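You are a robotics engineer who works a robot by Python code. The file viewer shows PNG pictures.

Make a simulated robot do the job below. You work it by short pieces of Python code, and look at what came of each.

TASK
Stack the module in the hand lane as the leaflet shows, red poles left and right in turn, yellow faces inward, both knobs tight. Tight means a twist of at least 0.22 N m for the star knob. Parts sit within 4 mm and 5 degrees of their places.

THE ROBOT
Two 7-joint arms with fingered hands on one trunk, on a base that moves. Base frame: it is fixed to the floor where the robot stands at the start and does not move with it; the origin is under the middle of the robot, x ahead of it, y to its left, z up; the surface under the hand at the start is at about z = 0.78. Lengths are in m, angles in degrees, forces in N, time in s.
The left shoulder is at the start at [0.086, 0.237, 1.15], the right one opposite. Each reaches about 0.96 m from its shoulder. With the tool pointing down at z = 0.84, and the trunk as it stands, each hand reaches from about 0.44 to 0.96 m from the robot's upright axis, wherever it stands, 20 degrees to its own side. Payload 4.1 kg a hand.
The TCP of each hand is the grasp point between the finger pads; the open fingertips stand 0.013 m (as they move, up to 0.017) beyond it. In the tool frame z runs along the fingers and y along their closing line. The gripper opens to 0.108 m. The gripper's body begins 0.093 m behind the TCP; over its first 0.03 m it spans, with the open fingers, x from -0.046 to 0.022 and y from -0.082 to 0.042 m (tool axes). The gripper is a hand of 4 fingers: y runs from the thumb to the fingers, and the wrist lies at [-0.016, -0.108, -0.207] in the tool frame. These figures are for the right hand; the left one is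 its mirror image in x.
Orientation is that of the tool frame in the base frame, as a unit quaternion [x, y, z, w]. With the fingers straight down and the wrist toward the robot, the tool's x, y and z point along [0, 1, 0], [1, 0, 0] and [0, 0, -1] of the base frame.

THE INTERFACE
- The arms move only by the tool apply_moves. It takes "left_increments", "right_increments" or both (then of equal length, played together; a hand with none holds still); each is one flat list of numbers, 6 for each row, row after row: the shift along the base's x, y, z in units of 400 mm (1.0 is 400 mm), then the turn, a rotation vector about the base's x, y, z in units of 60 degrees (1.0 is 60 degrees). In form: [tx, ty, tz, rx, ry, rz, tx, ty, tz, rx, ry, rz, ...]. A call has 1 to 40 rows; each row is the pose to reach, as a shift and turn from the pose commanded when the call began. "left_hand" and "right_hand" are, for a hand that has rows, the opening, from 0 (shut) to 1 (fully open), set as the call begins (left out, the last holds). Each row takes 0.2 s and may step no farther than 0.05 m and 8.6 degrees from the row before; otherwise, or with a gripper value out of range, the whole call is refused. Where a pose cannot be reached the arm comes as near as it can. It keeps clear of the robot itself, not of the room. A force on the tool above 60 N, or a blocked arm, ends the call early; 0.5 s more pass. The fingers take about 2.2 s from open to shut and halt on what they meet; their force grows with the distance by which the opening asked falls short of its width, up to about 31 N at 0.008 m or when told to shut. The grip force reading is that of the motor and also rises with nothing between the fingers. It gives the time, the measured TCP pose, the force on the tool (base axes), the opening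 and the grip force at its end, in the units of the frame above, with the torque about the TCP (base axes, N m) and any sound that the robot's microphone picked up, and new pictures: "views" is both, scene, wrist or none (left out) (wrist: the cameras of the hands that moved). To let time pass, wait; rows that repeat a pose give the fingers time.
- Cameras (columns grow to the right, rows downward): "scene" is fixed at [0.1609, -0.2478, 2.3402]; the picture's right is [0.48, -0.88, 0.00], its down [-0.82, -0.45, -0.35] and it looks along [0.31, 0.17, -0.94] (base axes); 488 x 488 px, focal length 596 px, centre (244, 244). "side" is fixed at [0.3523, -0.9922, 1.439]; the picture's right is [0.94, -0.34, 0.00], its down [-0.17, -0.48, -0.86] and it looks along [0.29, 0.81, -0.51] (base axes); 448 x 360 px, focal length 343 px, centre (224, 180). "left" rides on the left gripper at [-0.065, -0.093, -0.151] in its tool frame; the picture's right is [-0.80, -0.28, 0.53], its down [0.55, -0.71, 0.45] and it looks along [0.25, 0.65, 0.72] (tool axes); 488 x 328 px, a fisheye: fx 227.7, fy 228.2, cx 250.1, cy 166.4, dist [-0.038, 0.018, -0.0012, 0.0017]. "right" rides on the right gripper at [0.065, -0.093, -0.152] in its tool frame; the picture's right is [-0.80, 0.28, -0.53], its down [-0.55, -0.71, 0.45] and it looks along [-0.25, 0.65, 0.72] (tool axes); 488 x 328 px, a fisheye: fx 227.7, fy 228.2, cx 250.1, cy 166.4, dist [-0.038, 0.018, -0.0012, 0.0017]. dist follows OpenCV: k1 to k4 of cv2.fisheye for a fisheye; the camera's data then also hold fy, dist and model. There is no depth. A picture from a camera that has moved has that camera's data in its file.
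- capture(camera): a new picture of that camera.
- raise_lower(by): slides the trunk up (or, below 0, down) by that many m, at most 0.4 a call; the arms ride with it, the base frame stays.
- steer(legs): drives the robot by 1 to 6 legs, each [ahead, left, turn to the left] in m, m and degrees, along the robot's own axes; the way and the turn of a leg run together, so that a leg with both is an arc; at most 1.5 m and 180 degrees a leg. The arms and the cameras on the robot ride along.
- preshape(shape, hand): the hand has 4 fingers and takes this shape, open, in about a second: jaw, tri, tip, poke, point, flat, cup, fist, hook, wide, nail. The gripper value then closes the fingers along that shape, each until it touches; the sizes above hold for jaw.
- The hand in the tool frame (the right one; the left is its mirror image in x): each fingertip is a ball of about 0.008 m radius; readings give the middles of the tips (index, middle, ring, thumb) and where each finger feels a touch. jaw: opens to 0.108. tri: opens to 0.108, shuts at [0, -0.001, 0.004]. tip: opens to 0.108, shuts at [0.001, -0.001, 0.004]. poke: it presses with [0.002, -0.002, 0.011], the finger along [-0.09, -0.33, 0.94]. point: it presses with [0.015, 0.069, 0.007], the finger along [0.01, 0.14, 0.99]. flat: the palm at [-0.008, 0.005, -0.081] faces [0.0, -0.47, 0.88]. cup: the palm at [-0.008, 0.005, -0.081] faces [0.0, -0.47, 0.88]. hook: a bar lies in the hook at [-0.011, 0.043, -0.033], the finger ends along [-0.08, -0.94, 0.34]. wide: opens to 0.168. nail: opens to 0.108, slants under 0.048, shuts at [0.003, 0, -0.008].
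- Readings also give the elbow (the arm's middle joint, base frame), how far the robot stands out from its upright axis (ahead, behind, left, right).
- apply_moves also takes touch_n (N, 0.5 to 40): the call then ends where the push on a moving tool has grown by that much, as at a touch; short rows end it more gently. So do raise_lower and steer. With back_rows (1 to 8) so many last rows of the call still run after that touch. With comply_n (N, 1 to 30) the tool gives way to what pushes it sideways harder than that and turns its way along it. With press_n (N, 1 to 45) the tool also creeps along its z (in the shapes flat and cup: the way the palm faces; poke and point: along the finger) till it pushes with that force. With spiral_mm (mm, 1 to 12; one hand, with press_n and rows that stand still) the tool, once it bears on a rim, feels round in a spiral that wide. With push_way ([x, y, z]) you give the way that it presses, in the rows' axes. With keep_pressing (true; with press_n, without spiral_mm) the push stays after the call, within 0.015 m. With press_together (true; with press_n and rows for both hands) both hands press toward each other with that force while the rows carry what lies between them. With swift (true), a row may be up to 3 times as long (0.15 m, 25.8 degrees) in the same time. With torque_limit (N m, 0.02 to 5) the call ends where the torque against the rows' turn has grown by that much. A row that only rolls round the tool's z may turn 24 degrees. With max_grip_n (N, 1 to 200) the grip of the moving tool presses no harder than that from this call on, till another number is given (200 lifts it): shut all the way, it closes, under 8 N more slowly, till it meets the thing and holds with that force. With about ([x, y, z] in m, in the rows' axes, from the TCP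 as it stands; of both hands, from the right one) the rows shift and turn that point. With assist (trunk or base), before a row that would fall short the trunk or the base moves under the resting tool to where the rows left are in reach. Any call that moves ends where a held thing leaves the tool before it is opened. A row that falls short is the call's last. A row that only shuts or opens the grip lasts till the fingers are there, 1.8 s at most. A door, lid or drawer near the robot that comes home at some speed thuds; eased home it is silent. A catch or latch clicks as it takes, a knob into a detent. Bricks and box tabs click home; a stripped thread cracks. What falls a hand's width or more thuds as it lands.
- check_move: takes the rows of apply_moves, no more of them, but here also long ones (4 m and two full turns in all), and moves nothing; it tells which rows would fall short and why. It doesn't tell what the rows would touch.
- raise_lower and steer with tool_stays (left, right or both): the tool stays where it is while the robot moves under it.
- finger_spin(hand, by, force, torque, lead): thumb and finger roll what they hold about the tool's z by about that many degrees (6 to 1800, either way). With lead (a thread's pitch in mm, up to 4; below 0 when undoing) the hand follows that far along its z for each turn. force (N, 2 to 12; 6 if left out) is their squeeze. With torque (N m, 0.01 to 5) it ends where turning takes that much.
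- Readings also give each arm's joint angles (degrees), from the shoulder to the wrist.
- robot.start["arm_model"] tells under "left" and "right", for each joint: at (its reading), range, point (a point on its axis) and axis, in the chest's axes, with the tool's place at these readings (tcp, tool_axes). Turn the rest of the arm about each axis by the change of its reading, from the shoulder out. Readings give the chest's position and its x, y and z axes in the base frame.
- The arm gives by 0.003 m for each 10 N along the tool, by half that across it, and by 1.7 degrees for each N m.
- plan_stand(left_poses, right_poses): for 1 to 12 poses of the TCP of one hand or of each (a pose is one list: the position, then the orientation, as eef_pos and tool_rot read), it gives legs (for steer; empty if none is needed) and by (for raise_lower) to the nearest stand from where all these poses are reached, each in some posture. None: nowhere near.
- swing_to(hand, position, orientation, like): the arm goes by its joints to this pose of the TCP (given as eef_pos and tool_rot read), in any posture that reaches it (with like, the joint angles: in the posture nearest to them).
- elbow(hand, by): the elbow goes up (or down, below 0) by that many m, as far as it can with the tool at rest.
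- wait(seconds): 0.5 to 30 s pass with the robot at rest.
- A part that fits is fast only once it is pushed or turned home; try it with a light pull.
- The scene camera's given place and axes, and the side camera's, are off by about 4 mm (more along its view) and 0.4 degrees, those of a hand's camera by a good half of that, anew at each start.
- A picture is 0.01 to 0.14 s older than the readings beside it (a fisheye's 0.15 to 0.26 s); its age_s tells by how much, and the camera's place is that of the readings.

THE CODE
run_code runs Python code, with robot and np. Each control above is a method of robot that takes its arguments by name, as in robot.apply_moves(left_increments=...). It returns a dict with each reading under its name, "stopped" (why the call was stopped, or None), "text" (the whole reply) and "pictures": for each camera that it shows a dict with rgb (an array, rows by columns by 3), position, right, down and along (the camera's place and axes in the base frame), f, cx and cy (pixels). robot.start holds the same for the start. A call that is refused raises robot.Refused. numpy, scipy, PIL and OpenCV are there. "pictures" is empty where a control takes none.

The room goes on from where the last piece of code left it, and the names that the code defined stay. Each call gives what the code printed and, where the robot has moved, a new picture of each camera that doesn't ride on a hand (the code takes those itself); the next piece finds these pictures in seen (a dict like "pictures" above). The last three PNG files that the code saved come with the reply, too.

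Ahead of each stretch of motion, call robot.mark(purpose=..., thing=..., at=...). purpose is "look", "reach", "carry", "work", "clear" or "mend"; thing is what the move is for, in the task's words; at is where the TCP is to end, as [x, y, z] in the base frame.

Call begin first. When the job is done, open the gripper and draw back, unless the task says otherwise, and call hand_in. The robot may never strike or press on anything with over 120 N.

Request:
begin()

```text
The code runs in /workdir/runs/start0.
time_s: 0.0
left_eef_pos: [0.528, 0.3969, 1.1695]
left_tool_rot: [0.707, 0.708, -0.001, 0.0]
left_ft_force: [0.5, 0.0, -0.9]
left_ft_torque: [0.0, -0.02, 0.0]
left_gripper_width: 0.1075
left_grip_force: 0.0
left_shape: jaw
left_fingertips: [[-0.0091, 0.0613, 0.0043], [0.0099, 0.0619, 0.0038], [0.0283, 0.0625, 0.0], [0.0074, -0.0605, 0.0018]]
left_joint angles: [45.3, 87.9, -6.2, 127.3, 85.9, -93.8, 50.0]
left_elbow: [0.2005, 0.6002, 1.1902]
right_eef_pos: [0.5914, -0.1003, 1.2607]
right_tool_rot: [0.707, 0.707, -0.001, 0.0]
right_ft_force: [-0.3, -0.4, 0.8]
right_ft_torque: [-0.02, -0.01, 0.04]
right_gripper_width: 0.1077
right_grip_force: 0.1
right_shape: jaw
right_fingertips: [[0.0088, 0.0614, 0.0031], [-0.0091, 0.0624, 0.0042], [-0.028, 0.0621, -0.0001], [-0.0065, -0.0608, 0.0019]]
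right_joint angles: [102.3, 53.2, -47.9, 90.3, -102.3, 104.9, -124.5]
right_elbow: [0.4061, -0.4028, 1.3142]
trunk travel left (down, up): [-0.65, 0.29]
robot x, y, heading: [-0.0021, -0.001, 0.4]
stands out: [0.673, 0.289, 0.679, 0.482]
chest position: [0.0045, 0.0025, 1.1434]
chest axes: [[1.0, 0.0, -0.0037], [0.0, 1.0, -0.0011], [0.0037, 0.0011, 1.0]]
at 0 s; pictures: scene, side
```

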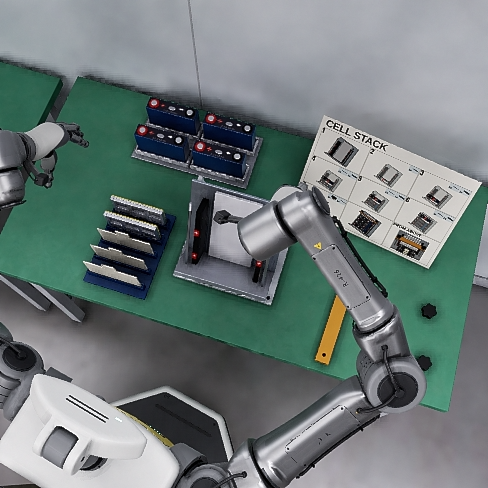

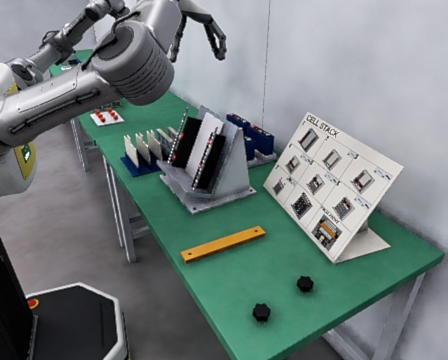

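```python
from PIL import Image
import cv2, os
print(robot.start.keys())
print(robot.start['arm_model'])
def save(p, name, s=2, box=None):
    im=Image.fromarray(p['rgb'] if isinstance(p,dict) else p)
    if box: im=im.crop(box)
    im=im.resize((int(im.width*s),int(im.height*s)),Image.LANCZOS)
    im.save(name)
P0=robot.start['pictures']
for k,v in P0.items(): print(k,{a:b for a,b in v.items() if a!='rgb'})
l=robot.capture('left'); r=robot.capture('right')
print(l.keys(), l['text'])
save(l['pictures']['left'],'l.png',2); save(r['pictures']['right'],'r.png',2)
save(P0['scene'],'s.png',2.5)
```

```text
dict_keys(['stopped', 'text', 'time_s', 'left_eef_pos', 'left_tool_rot', 'left_ft_force', 'left_ft_torque', 'left_gripper_width', 'left_grip_force', 'left_shape', 'left_fingertips', 'left_joint angles', 'left_elbow', 'right_eef_pos', 'right_tool_rot', 'right_ft_force', 'right_ft_torque', 'right_gripper_width', 'right_grip_force', 'right_shape', 'right_fingertips', 'right_joint angles', 'right_elbow', 'trunk travel left (down, up)', 'robot x, y, heading', 'stands out', 'chest position', 'chest axes', 'pictures', 'arm_model'])
{'left': {'at': [45.3, 87.92, -6.19, 127.28, 85.95, -93.81, 50.04], 'range': [[-66.0, 170.0], [-23.0, 147.0], [-147.0, 147.0], [2.0, 144.0], [-164.0, 164.0], [-115.0, 115.0], [-172.0, 172.0]], 'point': [[0.0658, 0.1644, 0.0007], [0.0812, 0.2361, 0.007], [0.1081, 0.3475, 0.0138], [0.1952, 0.6006, 0.0486], [0.2654, 0.5399, 0.108], [0.4107, 0.4101, 0.2373], [0.444, 0.4102, 0.1935]], 'axis': [[0.0011, -0.955, -0.2966], [0.7009, -0.2108, 0.6814], [-0.2344, -0.9704, -0.0591], [0.5942, -0.0948, -0.7987], [-0.4702, 0.7647, -0.4406], [-0.6089, -0.6425, -0.4652], [-0.6061, -0.0014, 0.7954]], 'slides': [False, False, False, False, False, False, False], 'tcp': [0.5201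, 0.3942, 0.0309], 'tool_axes': [[-0.001, 1.0, 0.0009], [1.0, 0.001, 0.0054], [0.0054, 0.0009, -1.0]]}, 'right': {'at': [102.26, 53.25, -47.91, 90.29, -102.31, 104.9, -124.47], 'range': [[-66.0, 170.0], [-23.0, 147.0], [-147.0, 147.0], [2.0, 144.0], [-164.0, 164.0], [-115.0, 115.0], [-172.0, 172.0]], 'point': [[0.0658, -0.1669, 0.0004], [0.0869, -0.2328, 0.0256], [0.1775, -0.2916, 0.0646], [0.3978, -0.4038, 0.1728], [0.4522, -0.3357, 0.2404], [0.472, -0.1201, 0.3285], [0.5053, -0.12, 0.2847]], 'axis': [[-0.0011, -0.9557, 0.2944], [0.2157, -0.2877, -0.9331], [0.7888, -0.512, 0.3402], [-0.5459, -0.3291, 0.7705], [0.2785, 0.7961, 0.5373], [-0.6556, 0.5664, -0.4994], [0.6066, 0.0013, -0.795]], 'slides': [False, False, False, False, False, False, False], 'tcp': [0.5814, -0.1035, 0.1222], 'tool_axes': [[-0.0004, 1.0, 0.0013], [1.0, 0.0003, 0.006], [0.006, 0.0013, -1.0]]}}
scene {'position': array([ 0.1609, -0.2478,  2.3402]), 'right': array([ 0.4761, -0.8794,  0.    ]), 'down': array([-0.8237, -0.446 , -0.3501]), 'along': array([ 0.3079,  0.1667, -0.9367]), 'f': 595.8, 'cx': 244.0, 'cy': 244.0, 'age_s': 0.049}
right {'position': array([ 0.4984, -0.0355,  1.4119]), 'right': array([ 0.2838, -0.7978,  0.532 ]), 'down': array([-0.7073, -0.5488, -0.4456]), 'along': array([ 0.6475, -0.2498, -0.72  ]), 'f': 227.7, 'cx': 250.1, 'cy': 166.4, 'fy': 228.2, 'dist': array([-0.038 ,  0.018 , -0.0012,  0.0017]), 'model': 'fisheye', 'age_s': 0.241}
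left {'position': array([0.4363, 0.3338, 1.3199]), 'right': array([-0.2826, -0.7993, -0.5303]), 'down': array([-0.7069,  0.5472, -0.448 ]), 'along': array([ 0.6483,  0.2483, -0.7198]), 'f': 227.7, 'cx': 250.1, 'cy': 166.4, 'fy': 228.2, 'dist': array([-0.038 ,  0.018 , -0.0012,  0.0017]), 'model': 'fisheye', 'age_s': 0.233}
side {'position': array([ 0.3523, -0.9922,  1.439 ]), 'right': array([ 0.9413, -0.3377,  0.    ]), 'down': array([-0.1718, -0.4789, -0.8609]), 'along': array([ 0.2907,  0.8103, -0.5088]), 'f': 343.4, 'cx': 224.0, 'cy': 180.0, 'age_s': 0.051}
Traceback (most recent call last):
  File "code1", line 13, in <module>
    l=robot.capture('left'); r=robot.capture('right')
TypeError: Robot.__getattr__.<locals>.call() takes 0 positional arguments but 1 was given
at 0 s; pictures: none, as the robot has not moved
```

```python
l=robot.capture(camera='left'); r=robot.capture(camera='right')
print(l.keys(), l['text'])
save(l['pictures']['left'],'l.png',2); save(r['pictures']['right'],'r.png',2)
save(P0['scene'],'s.png',2.5)
```

```text
dict_keys(['stopped', 'text', 'taken', 'pictures']) taken
at 0 s; pictures: l.png, r.png, s.png
```

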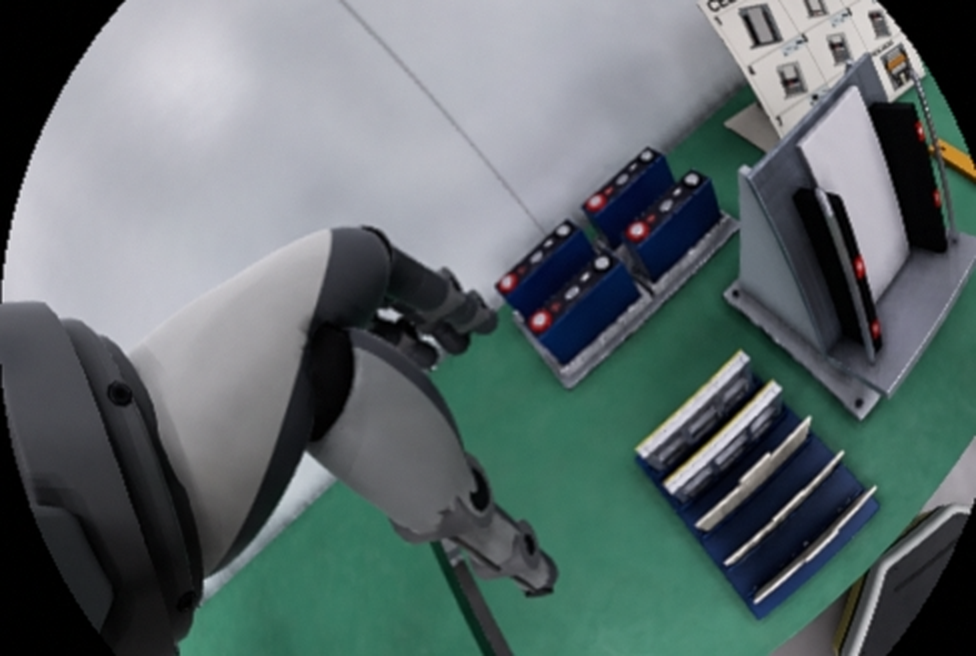

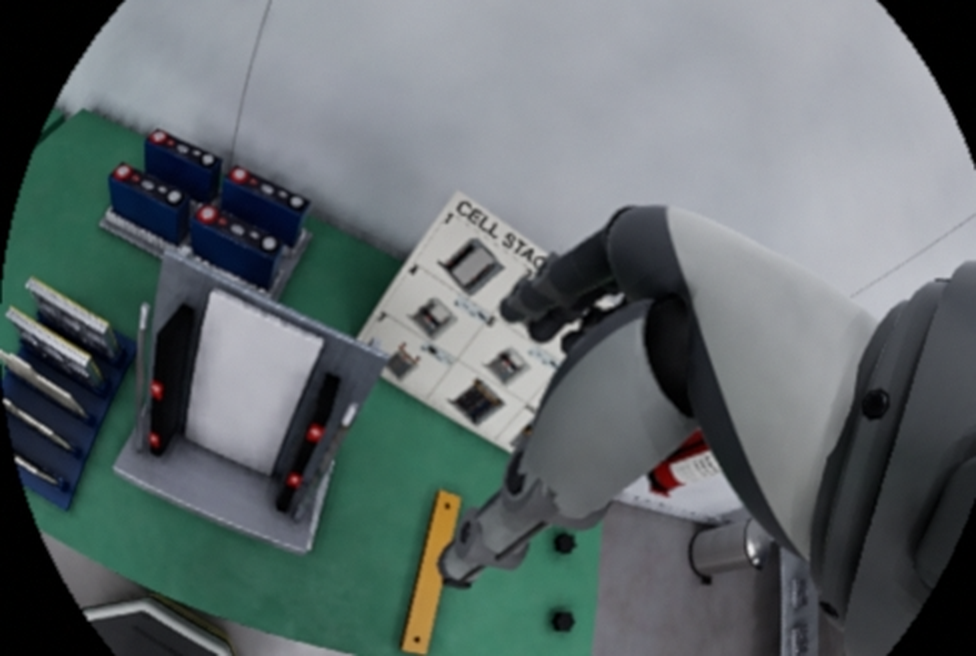

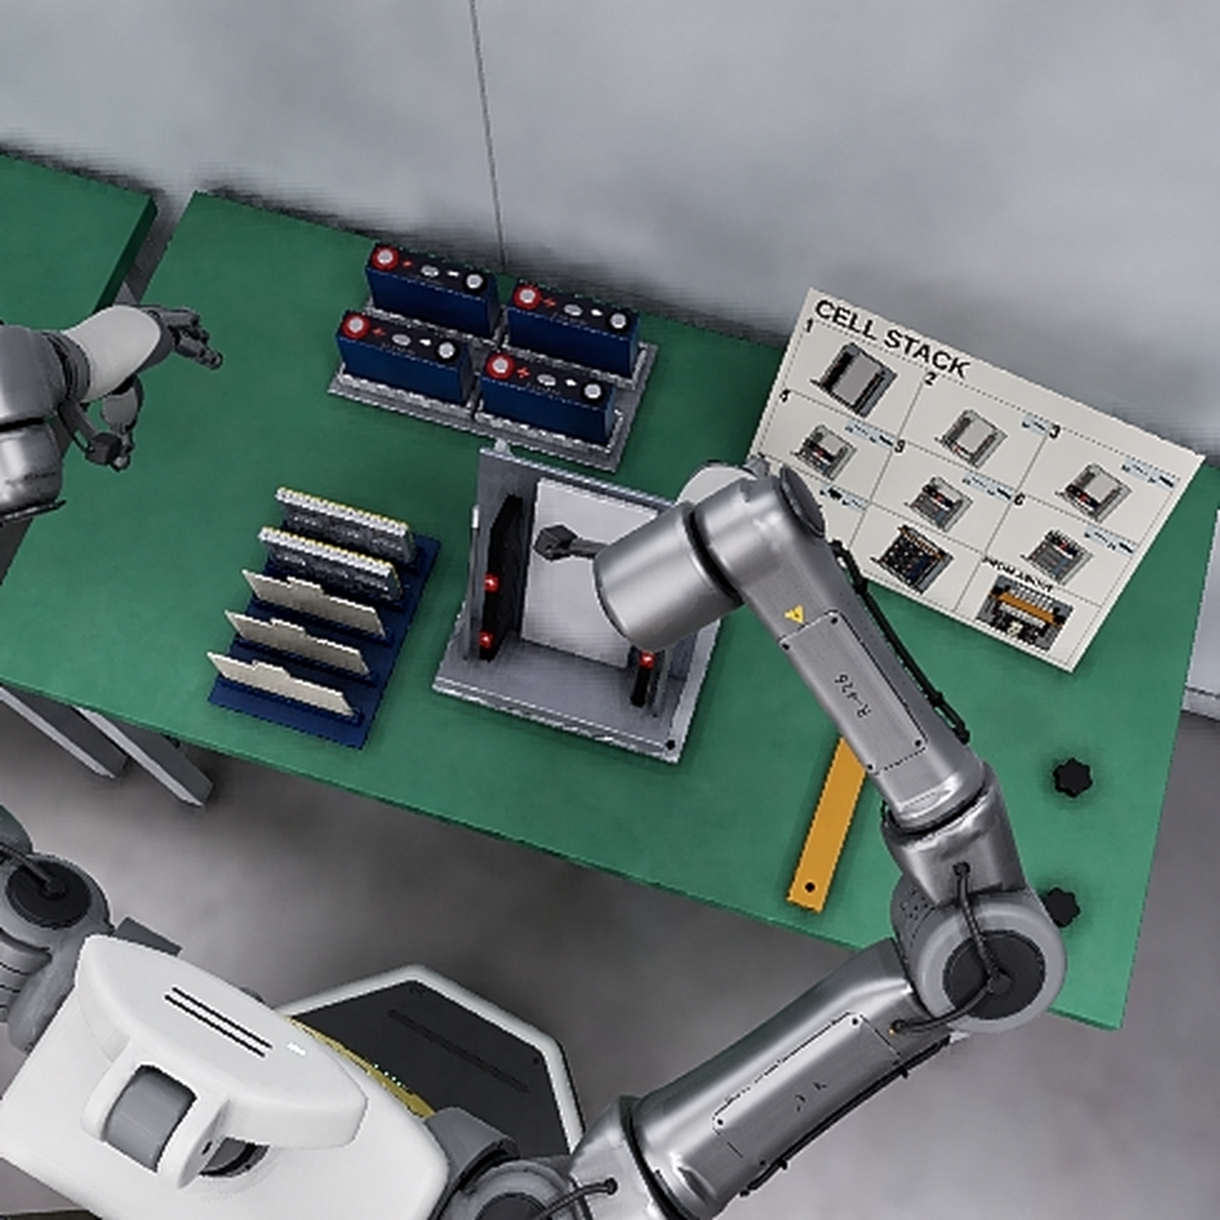

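```python
def avg(cam,n=6):
    ps=[robot.capture(camera=cam)['pictures'][cam] for i in range(n)]
    p=dict(ps[-1]); p['rgb']=np.clip(np.mean([q['rgb'].astype(float) for q in ps],0),0,255).round().astype(np.uint8)
    return p
S0=avg('scene'); D0=avg('side'); L0=avg('left'); R0=avg('right')
save(S0,'a.png',6,(290,105,488,280)); save(D0,'b.png',7,(255,105,410,270)); save(D0,'c.png',6,(110,90,290,230))
```

```text
at 0 s; pictures: a.png, b.png, c.png
```

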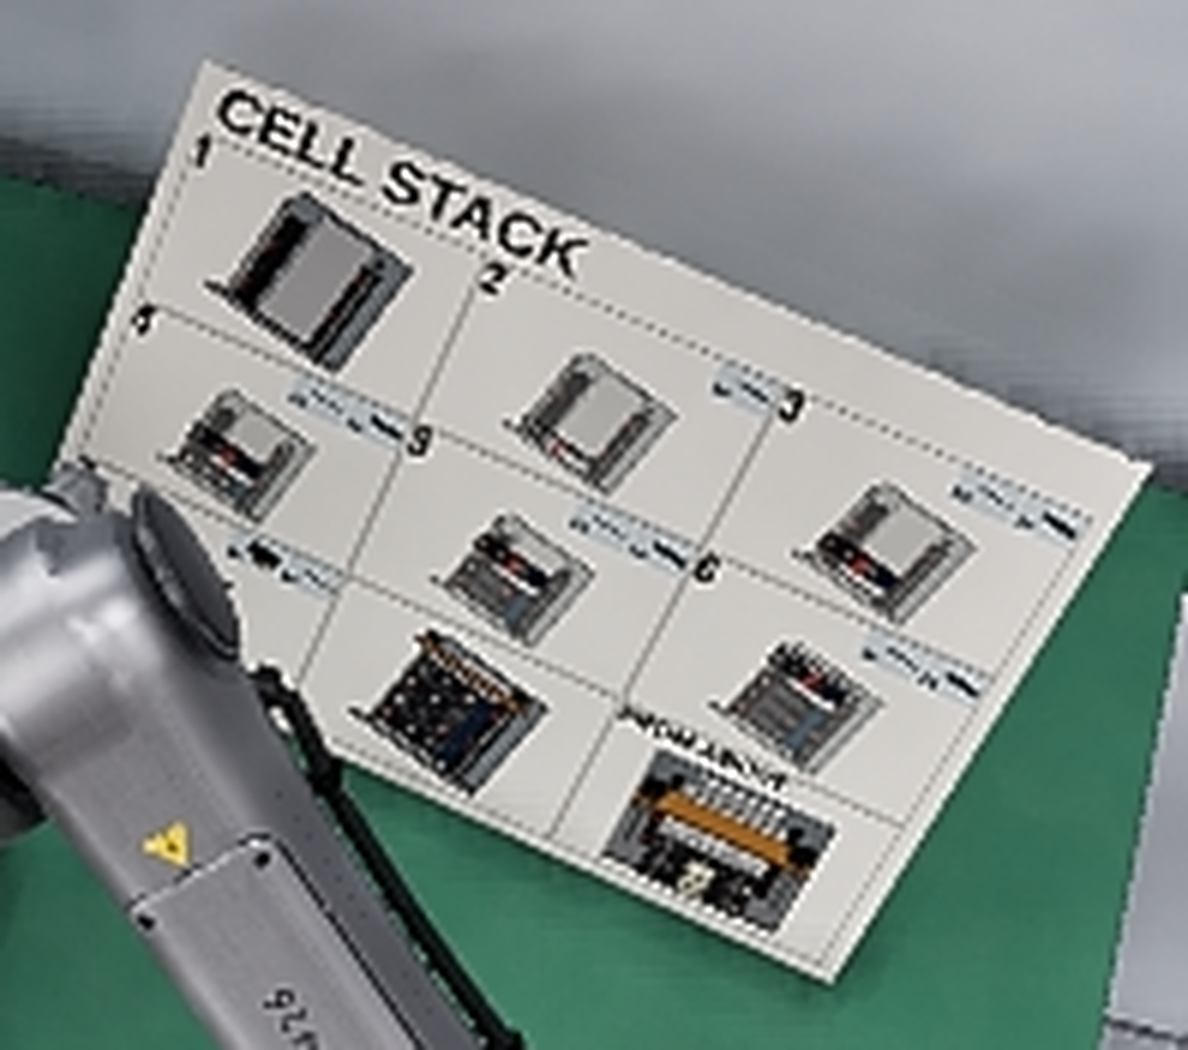

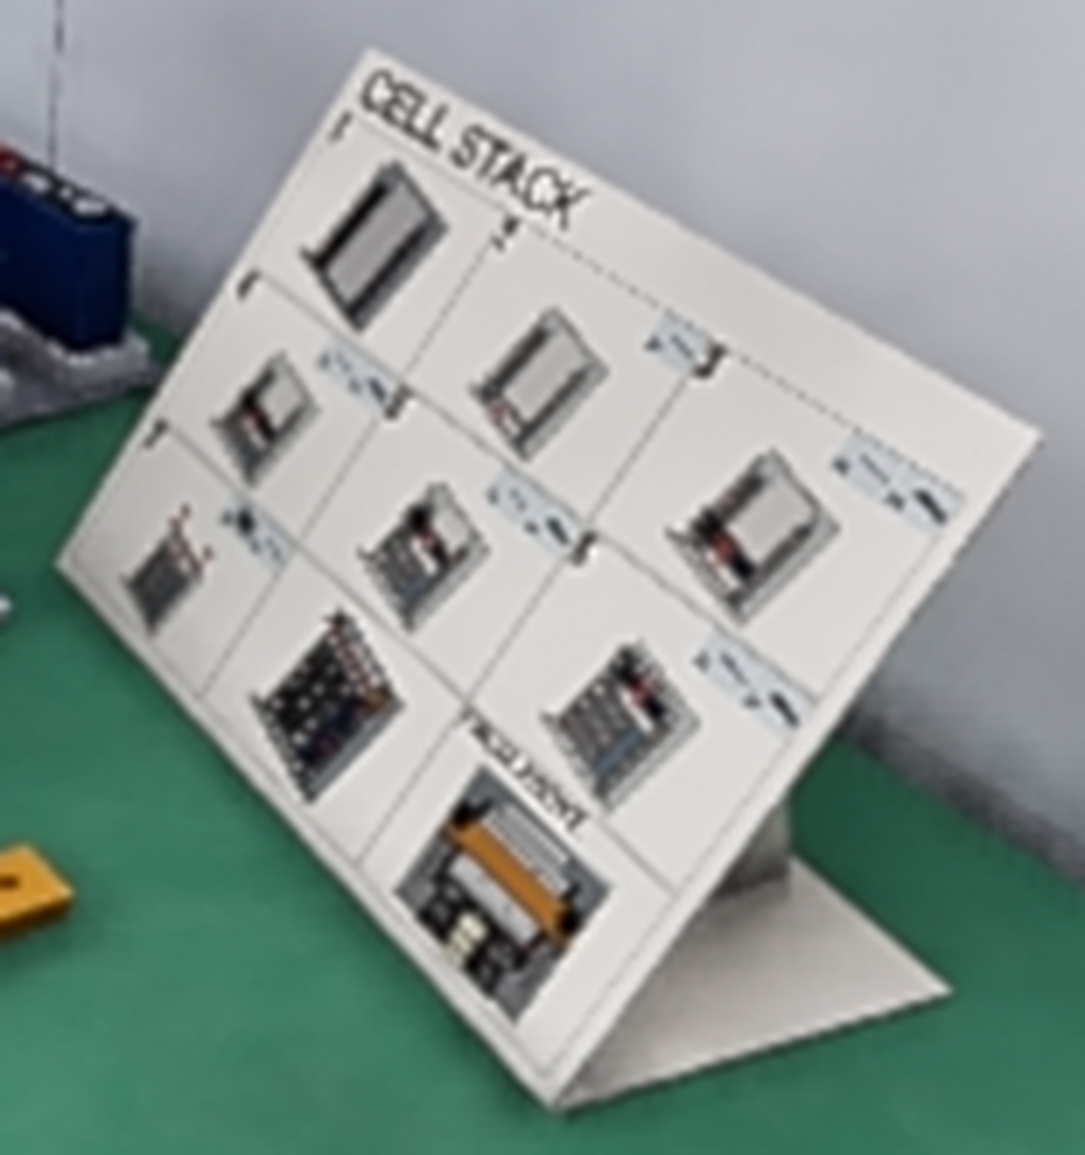

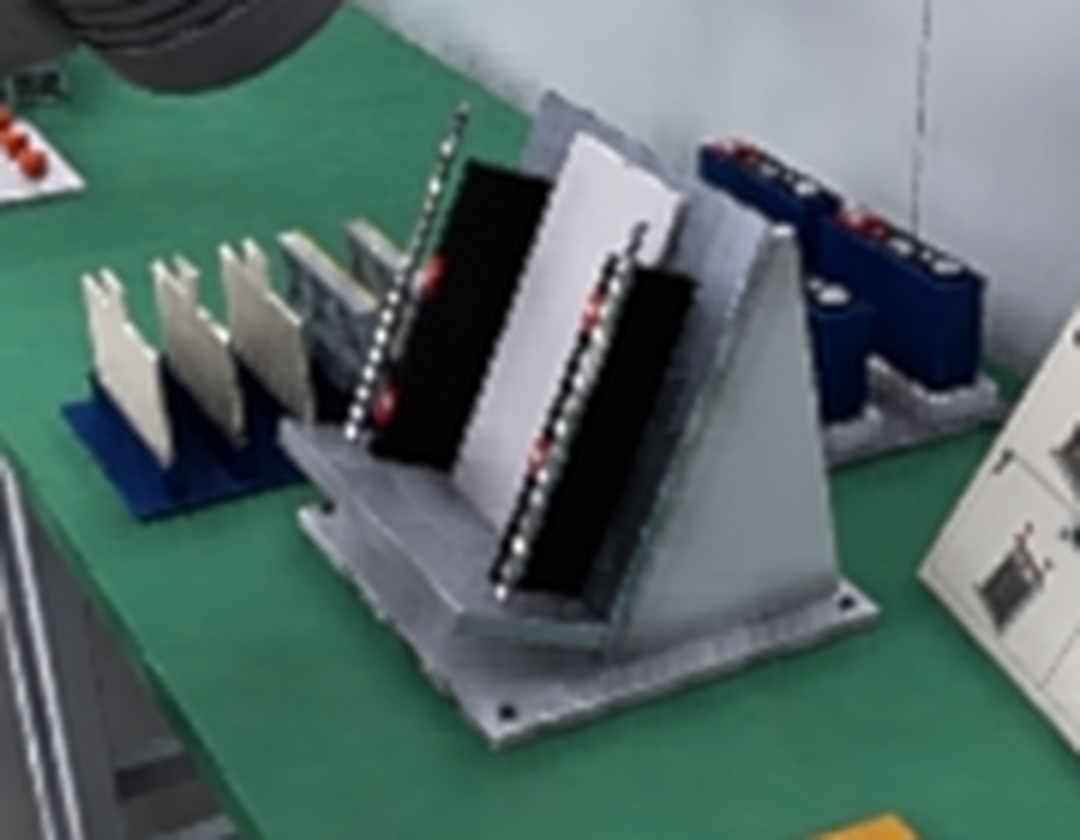

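```python
from scipy.spatial.transform import Rotation as Rot
def ray(p,u,v):
    if p.get('model')=='fisheye':
        K=np.array([[p['f'],0,p['cx']],[0,p['fy'],p['cy']],[0,0,1]])
        xd=(u-p['cx'])/p['f']; yd=(v-p['cy'])/p['fy']; td=np.hypot(xd,yd); k=p['dist']; t=td
        for i in range(20):
            f=t*(1+k[0]*t**2+k[1]*t**4+k[2]*t**6+k[3]*t**8)-td
            df=1+3*k[0]*t**2+5*k[1]*t**4+7*k[2]*t**6+9*k[3]*t**8
            t-=f/df
        s=np.sin(t)/max(td,1e-9); c=np.array([xd*s,yd*s,np.cos(t)])
    else:
        c=np.array([(u-p['cx'])/p['f'],(v-p['cy'])/p['f'],1.])
    d=c[0]*p['right']+c[1]*p['down']+c[2]*p['along']
    return np.array(p['position']),d/np.linalg.norm(d)
def proj(p,X):
    X=np.atleast_2d(np.asarray(X,float))-p['position']
    x=X@p['right'];y=X@p['down'];z=X@p['along']
    if p.get('model')=='fisheye':
        r=np.hypot(x,y); t=np.arctan2(r,z);k=p['dist']
        td=t*(1+k[0]*t**2+k[1]*t**4+k[2]*t**6+k[3]*t**8)
        return np.stack([p['cx']+p['f']*td*x/np.maximum(r,1e-9),p['cy']+p['fy']*td*y/np.maximum(r,1e-9)],1)
    return np.stack([p['cx']+p['f']*x/z,p['cy']+p['f']*y/z],1)
def onz(p,u,v,z):
    o,d=ray(p,u,v); return o+d*(z-o[2])/d[2]
def onplane(p,u,v,X0,n):
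    o,d=ray(p,u,v); return o+d*((np.array(X0)-o)@n)/(d@n)
def tri(*obs):
    A=np.zeros((3,3));b=np.zeros(3)
    for p,u,v in obs:
        o,d=ray(p,u,v);M=np.eye(3)-np.outer(d,d);A+=M;b+=M@o
    X=np.linalg.solve(A,b)
    return X,[np.round(proj(p,X)[0]-[u,v],1).tolist() for p,u,v in obs]
np.set_printoptions(precision=4,suppress=True,linewidth=160)
from PIL import ImageDraw
def zoom(p,name,box,s=6,pts=None,lines=None,grid=10,gamma=1.0):
    a=p['rgb']
    if gamma!=1: a=(255*(a/255.)**gamma).astype(np.uint8)
    im=Image.fromarray(a).crop(box); im=im.resize((int(im.width*s),int(im.height*s)),Image.BICUBIC)
    d=ImageDraw.Draw(im)
    # pixel coordinate convention: continuous, pixel i covers [i,i+1)
    if grid:
        for u in range((box[0]//grid+1)*grid,box[2],grid):
            d.line([((u-box[0])*s,0),((u-box[0])*s,8)],fill=(255,255,0)); d.text(((u-box[0])*s+2,8),str(u),fill=(255,255,0))
        for v in range((box[1]//grid+1)*grid,box[3],grid):
            d.line([(0,(v-box[1])*s),(8,(v-box[1])*s)],fill=(255,255,0)); d.text((10,(v-box[1])*s-5),str(v),fill=(255,255,0))
    if pts is not None:
        for u,v in proj(p,pts):
            x=(u-box[0])*s;y=(v-box[1])*s; d.line([(x-5,y),(x+5,y)],fill=(255,0,255));d.line([(x,y-5),(x,y+5)],fill=(255,0,255))
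    if lines is not None:
        for L in lines:
            a,b=np.array(L[0]),np.array(L[1]); q=proj(p,a+np.linspace(0,1,12)[:,None]*(b-a))
            d.line([((u-box[0])*s,(v-box[1])*s) for u,v in q],fill=L[2] if len(L)>2 else (255,0,255))
    im.save(name)
zoom(S0,'a.png',(70,85,300,315),5,gamma=0.7); zoom(L0,'b.png',(235,10,488,320),4,gamma=0.7); zoom(R0,'c.png',(0,50,210,290),5,gamma=0.7)
```

```text
at 0 s; pictures: a.png, b.png, c.png
```

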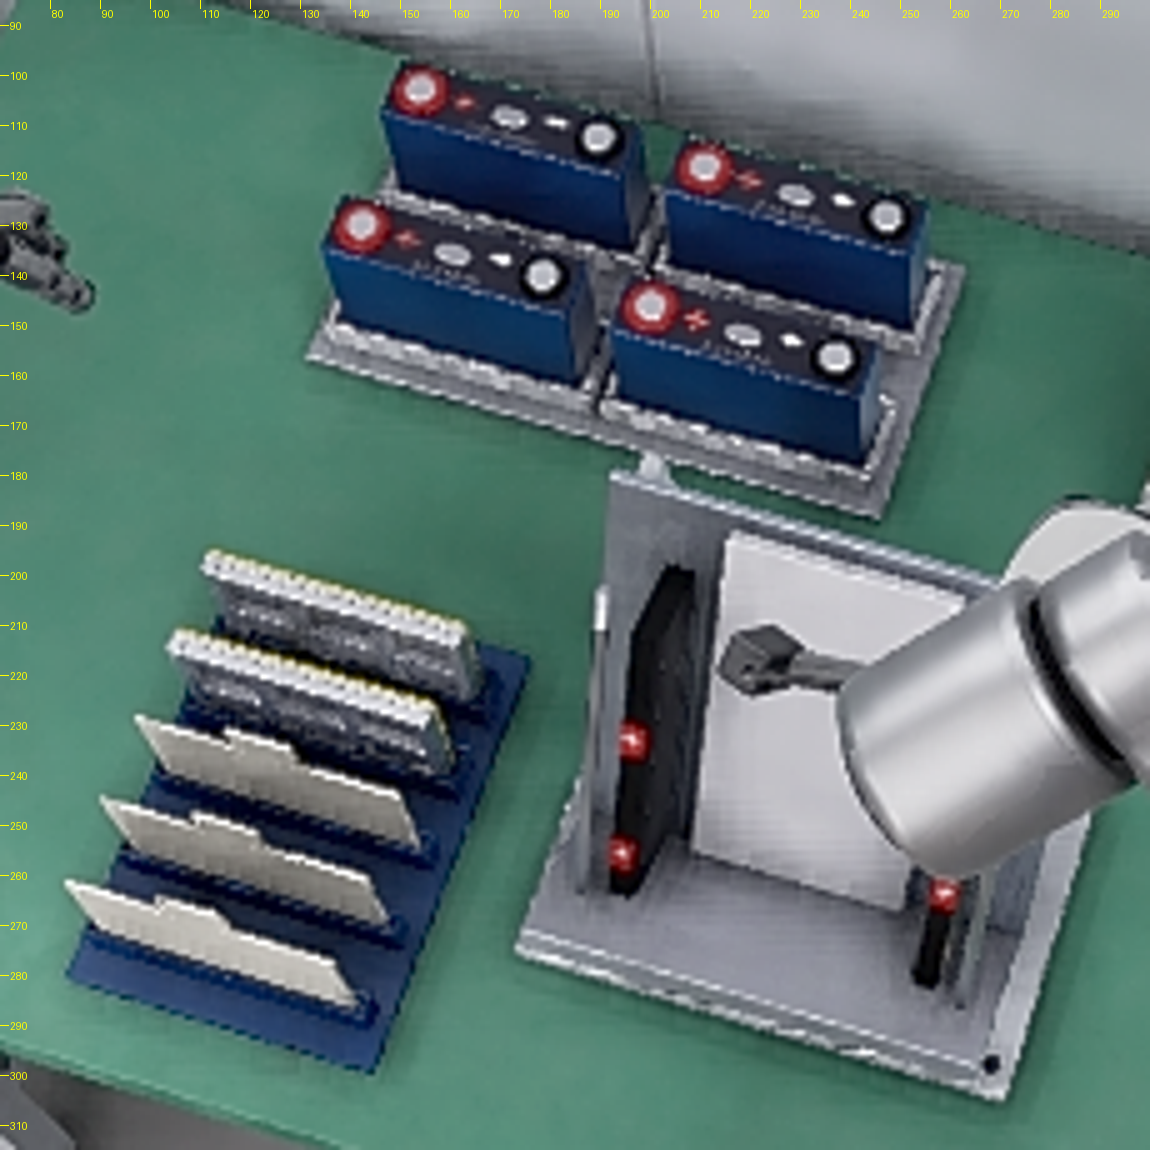

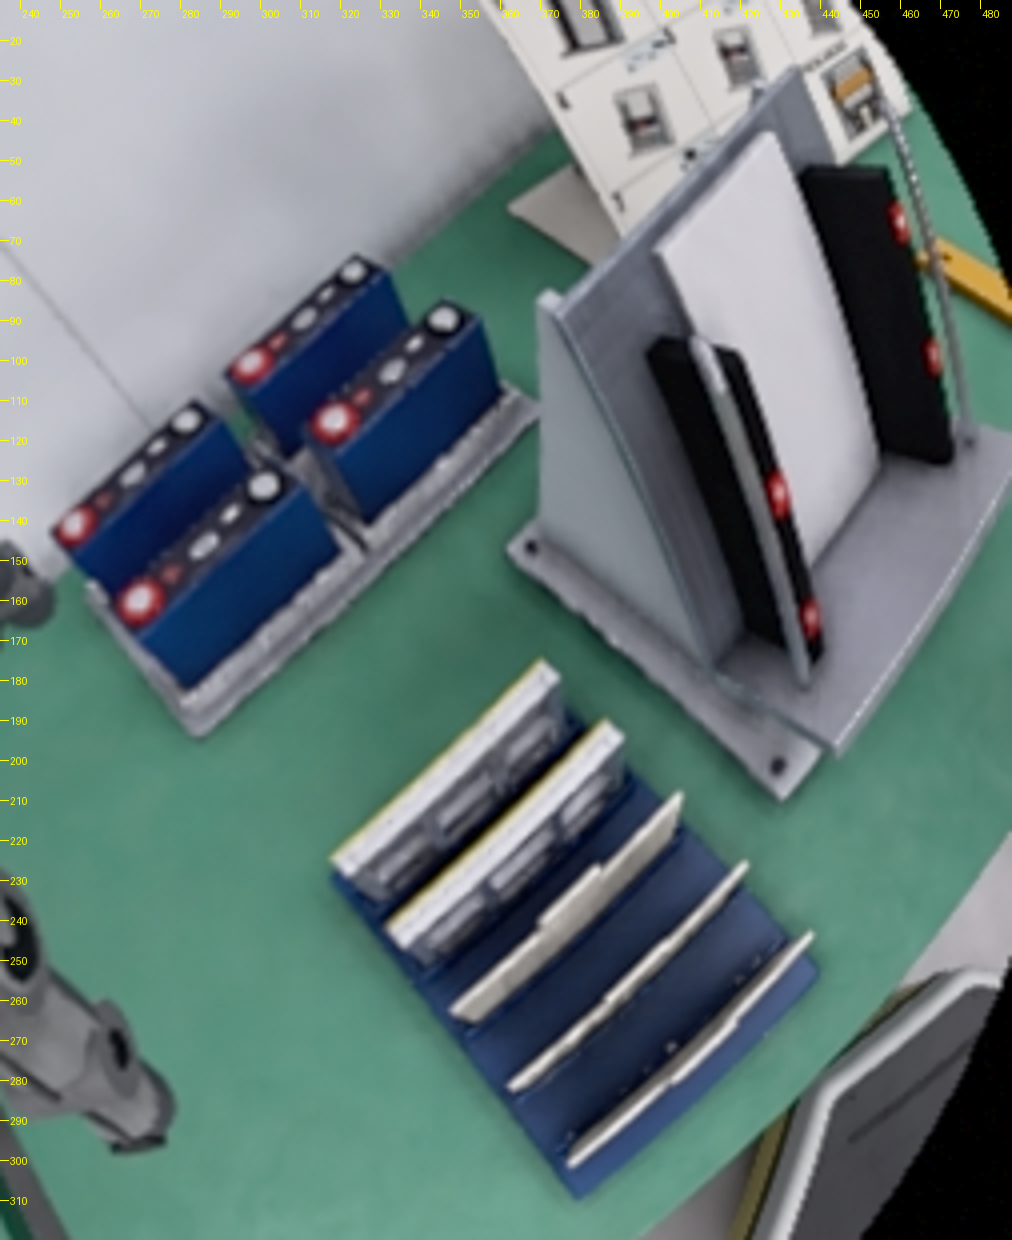

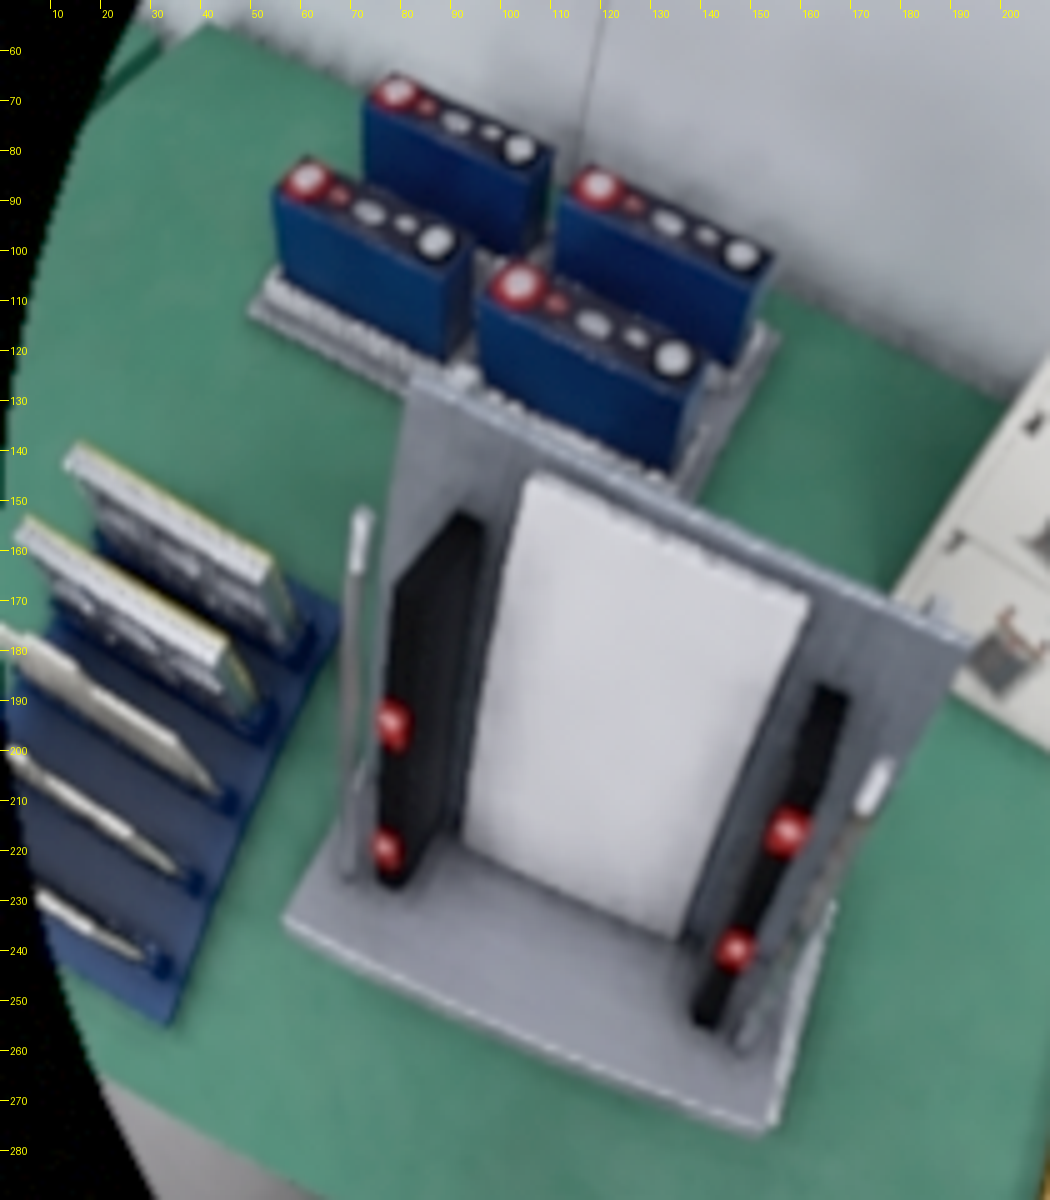

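```python
def s_(x,y): return (S0,70+x/5,85+y/5)
def l_(x,y): return (L0,235+x/4,10+y/4)
def r_(x,y): return (R0,x/5,50+y/5)
def d_(x,y): return (D0,110+x/6,90+y/6)
obs={
'Ar':[s_(421,90),l_(74,523),r_(397,91)],'Ab':[s_(597,137),l_(187,420),r_(519,148)],
'Br':[s_(705,167),l_(252,363),r_(599,185)],'Bb':[s_(887,216),l_(354,271),r_(742,254),d_(948,264)],
'Cr':[s_(362,224),l_(140,600),r_(307,179)],'Cb':[s_(542,275),l_(264,485),r_(436,241)],
'Dr':[s_(650,305),l_(335,420),r_(520,284)],'Db':[s_(835,356),l_(444,318),r_(674,358),d_(830,294)],
'dotL1':[s_(622,853),l_(811,615),r_(386,848),d_(385,405)],'dotL3':[s_(632,740),l_(779,493),r_(391,722),d_(432,275)],
'dotR2':[s_(943,892),l_(934,354),r_(736,948),d_(538,458)],'dotR4':[l_(899,219),r_(789,831),d_(593,308)],
'rodLtop':[s_(602,592),l_(701,340),r_(363,511),d_(464,105)],'rodLbot':[s_(583,890),l_(803,682),r_(350,877),d_(352,438)],
'rodRtop':[r_(884,763),d_(643,224)],'rodRbot':[s_(960,1003),l_(968,440),r_(742,1047),d_(501,596)],
'floorFL':[s_(522,935),l_(838,745),r_(285,917),d_(280,424)],'floorFR':[r_(768,1126),d_(458,615)],
'whiteTL':[s_(727,540),l_(655,254),r_(527,483),d_(578,135)],'whiteTR':[l_(765,135),r_(806,606),d_(680,200)],
'whiteBL':[s_(695,850),r_(464,843),d_(452,475)],'whiteBR':[s_(903,910),l_(880,455),r_(680,938)],
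'gLtopfront':[s_(636,620),l_(738,350),r_(400,578),d_(470,163)],
'gLbotfront':[s_(625,893),l_(820,660),r_(395,886),d_(372,455)],
'gRbotfront':[s_(927,985),l_(950,460),r_(705,1025),d_(495,585)],
'E2L':[s_(207,562),l_(343,868),r_(72,457)],'E2R':[s_(460,633),l_(548,671),r_(265,570)],
'E1L':[s_(172,642),l_(398,937),r_(20,530)],'E1R':[s_(428,712),l_(612,731),r_(221,650)],
'S3L':[s_(137,718),l_(453,1013),d_(0,0)][:2],'S3R':[s_(402,793),l_(680,794),r_(176,738)],
'S2L':[s_(102,798),l_(509,1087)],'S2R':[s_(368,877),l_(745,863)],
'S1L':[s_(67,883),l_(568,1163)],'S1R':[s_(335,961),l_(811,935)],
'rackFL':[s_(67,975),l_(580,1198)],'rackFR':[s_(373,1072),l_(818,969),r_(168,1024),d_(143,518)],
'trayFL':[s_(306,358),l_(198,738),r_(249,313)],
}
X={}
for k,o in obs.items():
    X[k],e=tri(*o); print(k,X[k],e)
```

```text
Ar [0.8991 0.4435 0.8858] [[0.2, -1.3], [0.8, -0.1], [-0.8, 0.5]]
Ab [0.9188 0.3375 0.8868] [[0.4, -0.9], [0.4, -0.1], [-0.8, 0.4]]
Br [0.9318 0.2747 0.8854] [[0.4, -1.1], [0.3, -0.3], [-0.9, 0.7]]
Bb [0.9538 0.1679 0.8869] [[0.9, -1.5], [-0.1, -0.7], [-0.4, 0.1], [-1.1, 0.8]]
Cr [0.8077 0.4268 0.8841] [[0.1, -1.0], [0.4, -0.1], [-0.5, 0.5]]
Cb [0.828  0.3204 0.8852] [[0.4, -1.1], [0.4, -0.1], [-0.8, 0.7]]
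Dr [0.8401 0.2572 0.8847] [[0.6, -0.9], [0.3, -0.0], [-0.8, 0.5]]
Db [0.861  0.1505 0.887 ] [[0.9, -1.2], [-0.1, -0.6], [-0.6, 0.2], [-0.8, 0.6]]
dotL1 [0.5545 0.1115 0.8768] [[0.2, -0.9], [0.1, -0.7], [-0.3, -0.1], [-0.7, 0.5]]
dotL3 [0.5891 0.1186 0.953 ] [[0.4, -1.1], [-0.3, -1.0], [-0.2, 0.2], [-1.0, 0.6]]
dotR2 [ 0.6036 -0.0524  0.9156] [[0.8, -0.8], [-0.2, -0.3], [-0.4, 0.0], [-0.9, 0.4]]
dotR4 [ 0.6391 -0.0461  0.9939] [[-0.3, -1.0], [-0.1, -0.5], [-0.6, 0.6]]
rodLtop [0.6208 0.1448 1.0452] [[0.6, -1.6], [-0.7, -1.0], [-0.4, 1.2], [-0.9, 0.5]]
rodLbot [0.535  0.127  0.8493] [[0.1, -1.3], [0.6, -0.6], [-0.3, -0.4], [-0.8, 0.7]]
rodRtop [ 0.6627 -0.0626  1.0453] [[0.4, -0.5], [-0.3, 0.2]]
rodRbot [ 0.5741 -0.0786  0.8494] [[0.4, -0.8], [-0.0, -0.9], [-0.9, 0.2], [-0.5, 0.6]]
floorFL [0.4955 0.1392 0.8611] [[0.2, -1.3], [-0.2, -0.7], [-0.4, 0.9], [-0.5, 0.4]]
floorFR [ 0.5457 -0.1063  0.8624] [[-0.0, -0.0], [-0.0, 0.0]]
whiteTL [0.679  0.1101 1.0303] [[0.5, -1.6], [0.8, -0.3], [-0.2, -0.6], [-0.9, 0.8]]
whiteTR [ 0.7037 -0.0064  1.0307] [[-0.1, -1.2], [-1.0, -0.1], [0.0, 0.6]]
whiteBL [0.5866 0.0883 0.8355] [[0.3, -1.2], [0.4, 0.1], [-1.0, 0.3]]
whiteBR [ 0.6093 -0.0275  0.8339] [[0.8, -0.5], [0.4, 0.4], [-0.7, -0.0]]
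gLtopfront [0.6195 0.1254 1.0219] [[1.3, 0.7], [-1.8, 1.1], [0.4, 0.7], [-0.5, -1.0]]
gLbotfront [0.5433 0.1074 0.845 ] [[-0.2, -0.7], [-0.3, -2.4], [-1.1, 0.2], [-0.7, 1.0]]
gRbotfront [ 0.5752 -0.0586  0.8447] [[0.4, -0.6], [-0.3, -0.9], [-0.6, 0.2], [-0.7, 0.5]]
E2L [0.5905 0.3934 0.8766] [[-0.4, -0.6], [0.1, -0.3], [-0.0, 0.6]]
E2R [0.6199 0.2501 0.8768] [[0.1, -0.4], [-0.2, -0.2], [-0.2, 0.6]]
E1L [0.5422 0.3839 0.8787] [[-0.4, -0.9], [0.3, -0.1], [0.0, 0.8]]
E1R [0.5731 0.2409 0.8765] [[0.3, -0.4], [-0.6, -0.4], [-0.5, 0.9]]
S3L [0.4962 0.3776 0.8705] [[-0.2, 0.2], [-0.1, -0.4]]
S3R [0.5257 0.2299 0.878 ] [[-0.4, -0.2], [-0.5, -0.8], [-0.0, 1.0]]
S2L [0.4492 0.3687 0.8709] [[-0.3, 0.1], [0.0, -0.4]]
S2R [0.4771 0.2205 0.8761] [[-0.2, 0.3], [-0.2, -0.5]]
S1L [0.401  0.3588 0.8707] [[-0.4, 0.1], [0.1, -0.5]]
S1R [0.4291 0.2112 0.8779] [[-0.5, 0.4], [-0.2, -0.9]]
rackFL [0.3714 0.3659 0.7816] [[-0.3, 0.1], [0.1, -0.4]]
rackFR [0.4078 0.1908 0.7837] [[-0.0, -1.3], [0.3, -0.7], [-0.1, -0.1], [-1.0, 0.5]]
trayFL [0.7622 0.4562 0.7773] [[0.6, -1.0], [0.3, 0.2], [-0.5, 0.4]]
at 0 s; pictures: none, as the robot has not moved
```

```python
LF={}
LF['TL'],e=tri((S0,324.2,115),(D0,307.6,111.6),(R0,229,95.5));print(e)
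LF['TR'],e=tri((S0,482.2,182.5),(D0,404,166.4));print(e)
LF['BR'],e=tri((S0,428.8,269.2),(D0,334.3,263.6));print(e)
LF['BL']=LF['TL']+LF['BR']-LF['TR']
print(LF, proj(D0,LF['BL']))
yaw=np.radians(11.4)
U=np.array([np.cos(yaw),np.sin(yaw),0]);V=np.array([-np.sin(yaw),np.cos(yaw),0]);Z=np.array([0,0,1.])
def uvz(x): x=np.asarray(x); return np.array([x@U,x@V,x[2]])
for k in X: print(k,uvz(X[k]))
for k in LF: print(k,uvz(LF[k]))
print('table edge',uvz(onz(S0,447,411,0.78)),uvz(onz(S0,70,293,0.78)),uvz(onz(S0,79,77,0.78)))
zoom(S0,'a.png',(300,280,460,420),7); zoom(D0,'b.png',(170,210,330,340),7); zoom(R0,'c.png',(180,230,310,328),8)
```

```text
[[1.6, -1.2], [-1.2, 0.4], [-0.4, 0.0]]
[[1.5, -1.0], [-1.7, 0.6]]
[[0.9, -0.9], [-1.3, 0.4]]
{'TL': array([ 0.9939, -0.032 ,  1.0449]), 'TR': array([ 1.0048, -0.4499,  1.0436]), 'BR': array([ 0.8552, -0.4541,  0.7783]), 'BL': array([ 0.8443, -0.0362,  0.7796])} [[262.4278 186.9327]]
Ar [0.969  0.257  0.8858]
Ab [0.9674 0.1492 0.8868]
Br [0.9677 0.0851 0.8854]
Bb [ 0.9682 -0.024   0.8869]
Cr [0.8761 0.2588 0.8841]
Cb [0.875  0.1504 0.8852]
Dr [0.8743 0.0861 0.8847]
Db [ 0.8737 -0.0227  0.887 ]
dotL1 [ 0.5656 -0.0003  0.8768]
dotL3 [ 0.6009 -0.0002  0.953 ]
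dotR2 [ 0.5814 -0.1707  0.9156]
dotR4 [ 0.6174 -0.1715  0.9939]
rodLtop [0.6371 0.0193 1.0452]
rodLbot [0.5495 0.0187 0.8493]
rodRtop [ 0.6373 -0.1923  1.0453]
rodRbot [ 0.5472 -0.1905  0.8494]
floorFL [0.5132 0.0385 0.8611]
floorFR [ 0.514  -0.212   0.8624]
whiteTL [ 0.6873 -0.0262  1.0303]
whiteTR [ 0.6886 -0.1454  1.0307]
whiteBL [ 0.5925 -0.0294  0.8355]
whiteBR [ 0.5918 -0.1474  0.8339]
gLtopfront [0.6321 0.0005 1.0219]
gLbotfront [ 0.5538 -0.0021  0.845 ]
gRbotfront [ 0.5523 -0.1712  0.8447]
E2L [0.6566 0.269  0.8766]
E2R [0.6571 0.1226 0.8768]
E1L [0.6074 0.2691 0.8787]
E1R [0.6094 0.1229 0.8765]
S3L [0.561  0.2721 0.8705]
S3R [0.5608 0.1215 0.878 ]
S2L [0.5132 0.2727 0.8709]
S2R [0.5113 0.1219 0.8761]
S1L [0.464  0.2725 0.8707]
S1R [0.4624 0.1222 0.8779]
rackFL [0.4364 0.2853 0.7816]
rackFR [0.4374 0.1064 0.7837]
trayFL [0.8374 0.2965 0.7773]
TL [ 0.968  -0.2278  1.0449]
TR [ 0.8961 -0.6396  1.0436]
BR [ 0.7485 -0.6142  0.7783]
BL [ 0.8205 -0.2023  0.7796]
table edge [ 0.3855 -0.7272  0.78  ] [0.3925 0.3058 0.78  ] [1.0478 0.5519 0.78  ]
at 0 s; pictures: a.png, b.png, c.png
```

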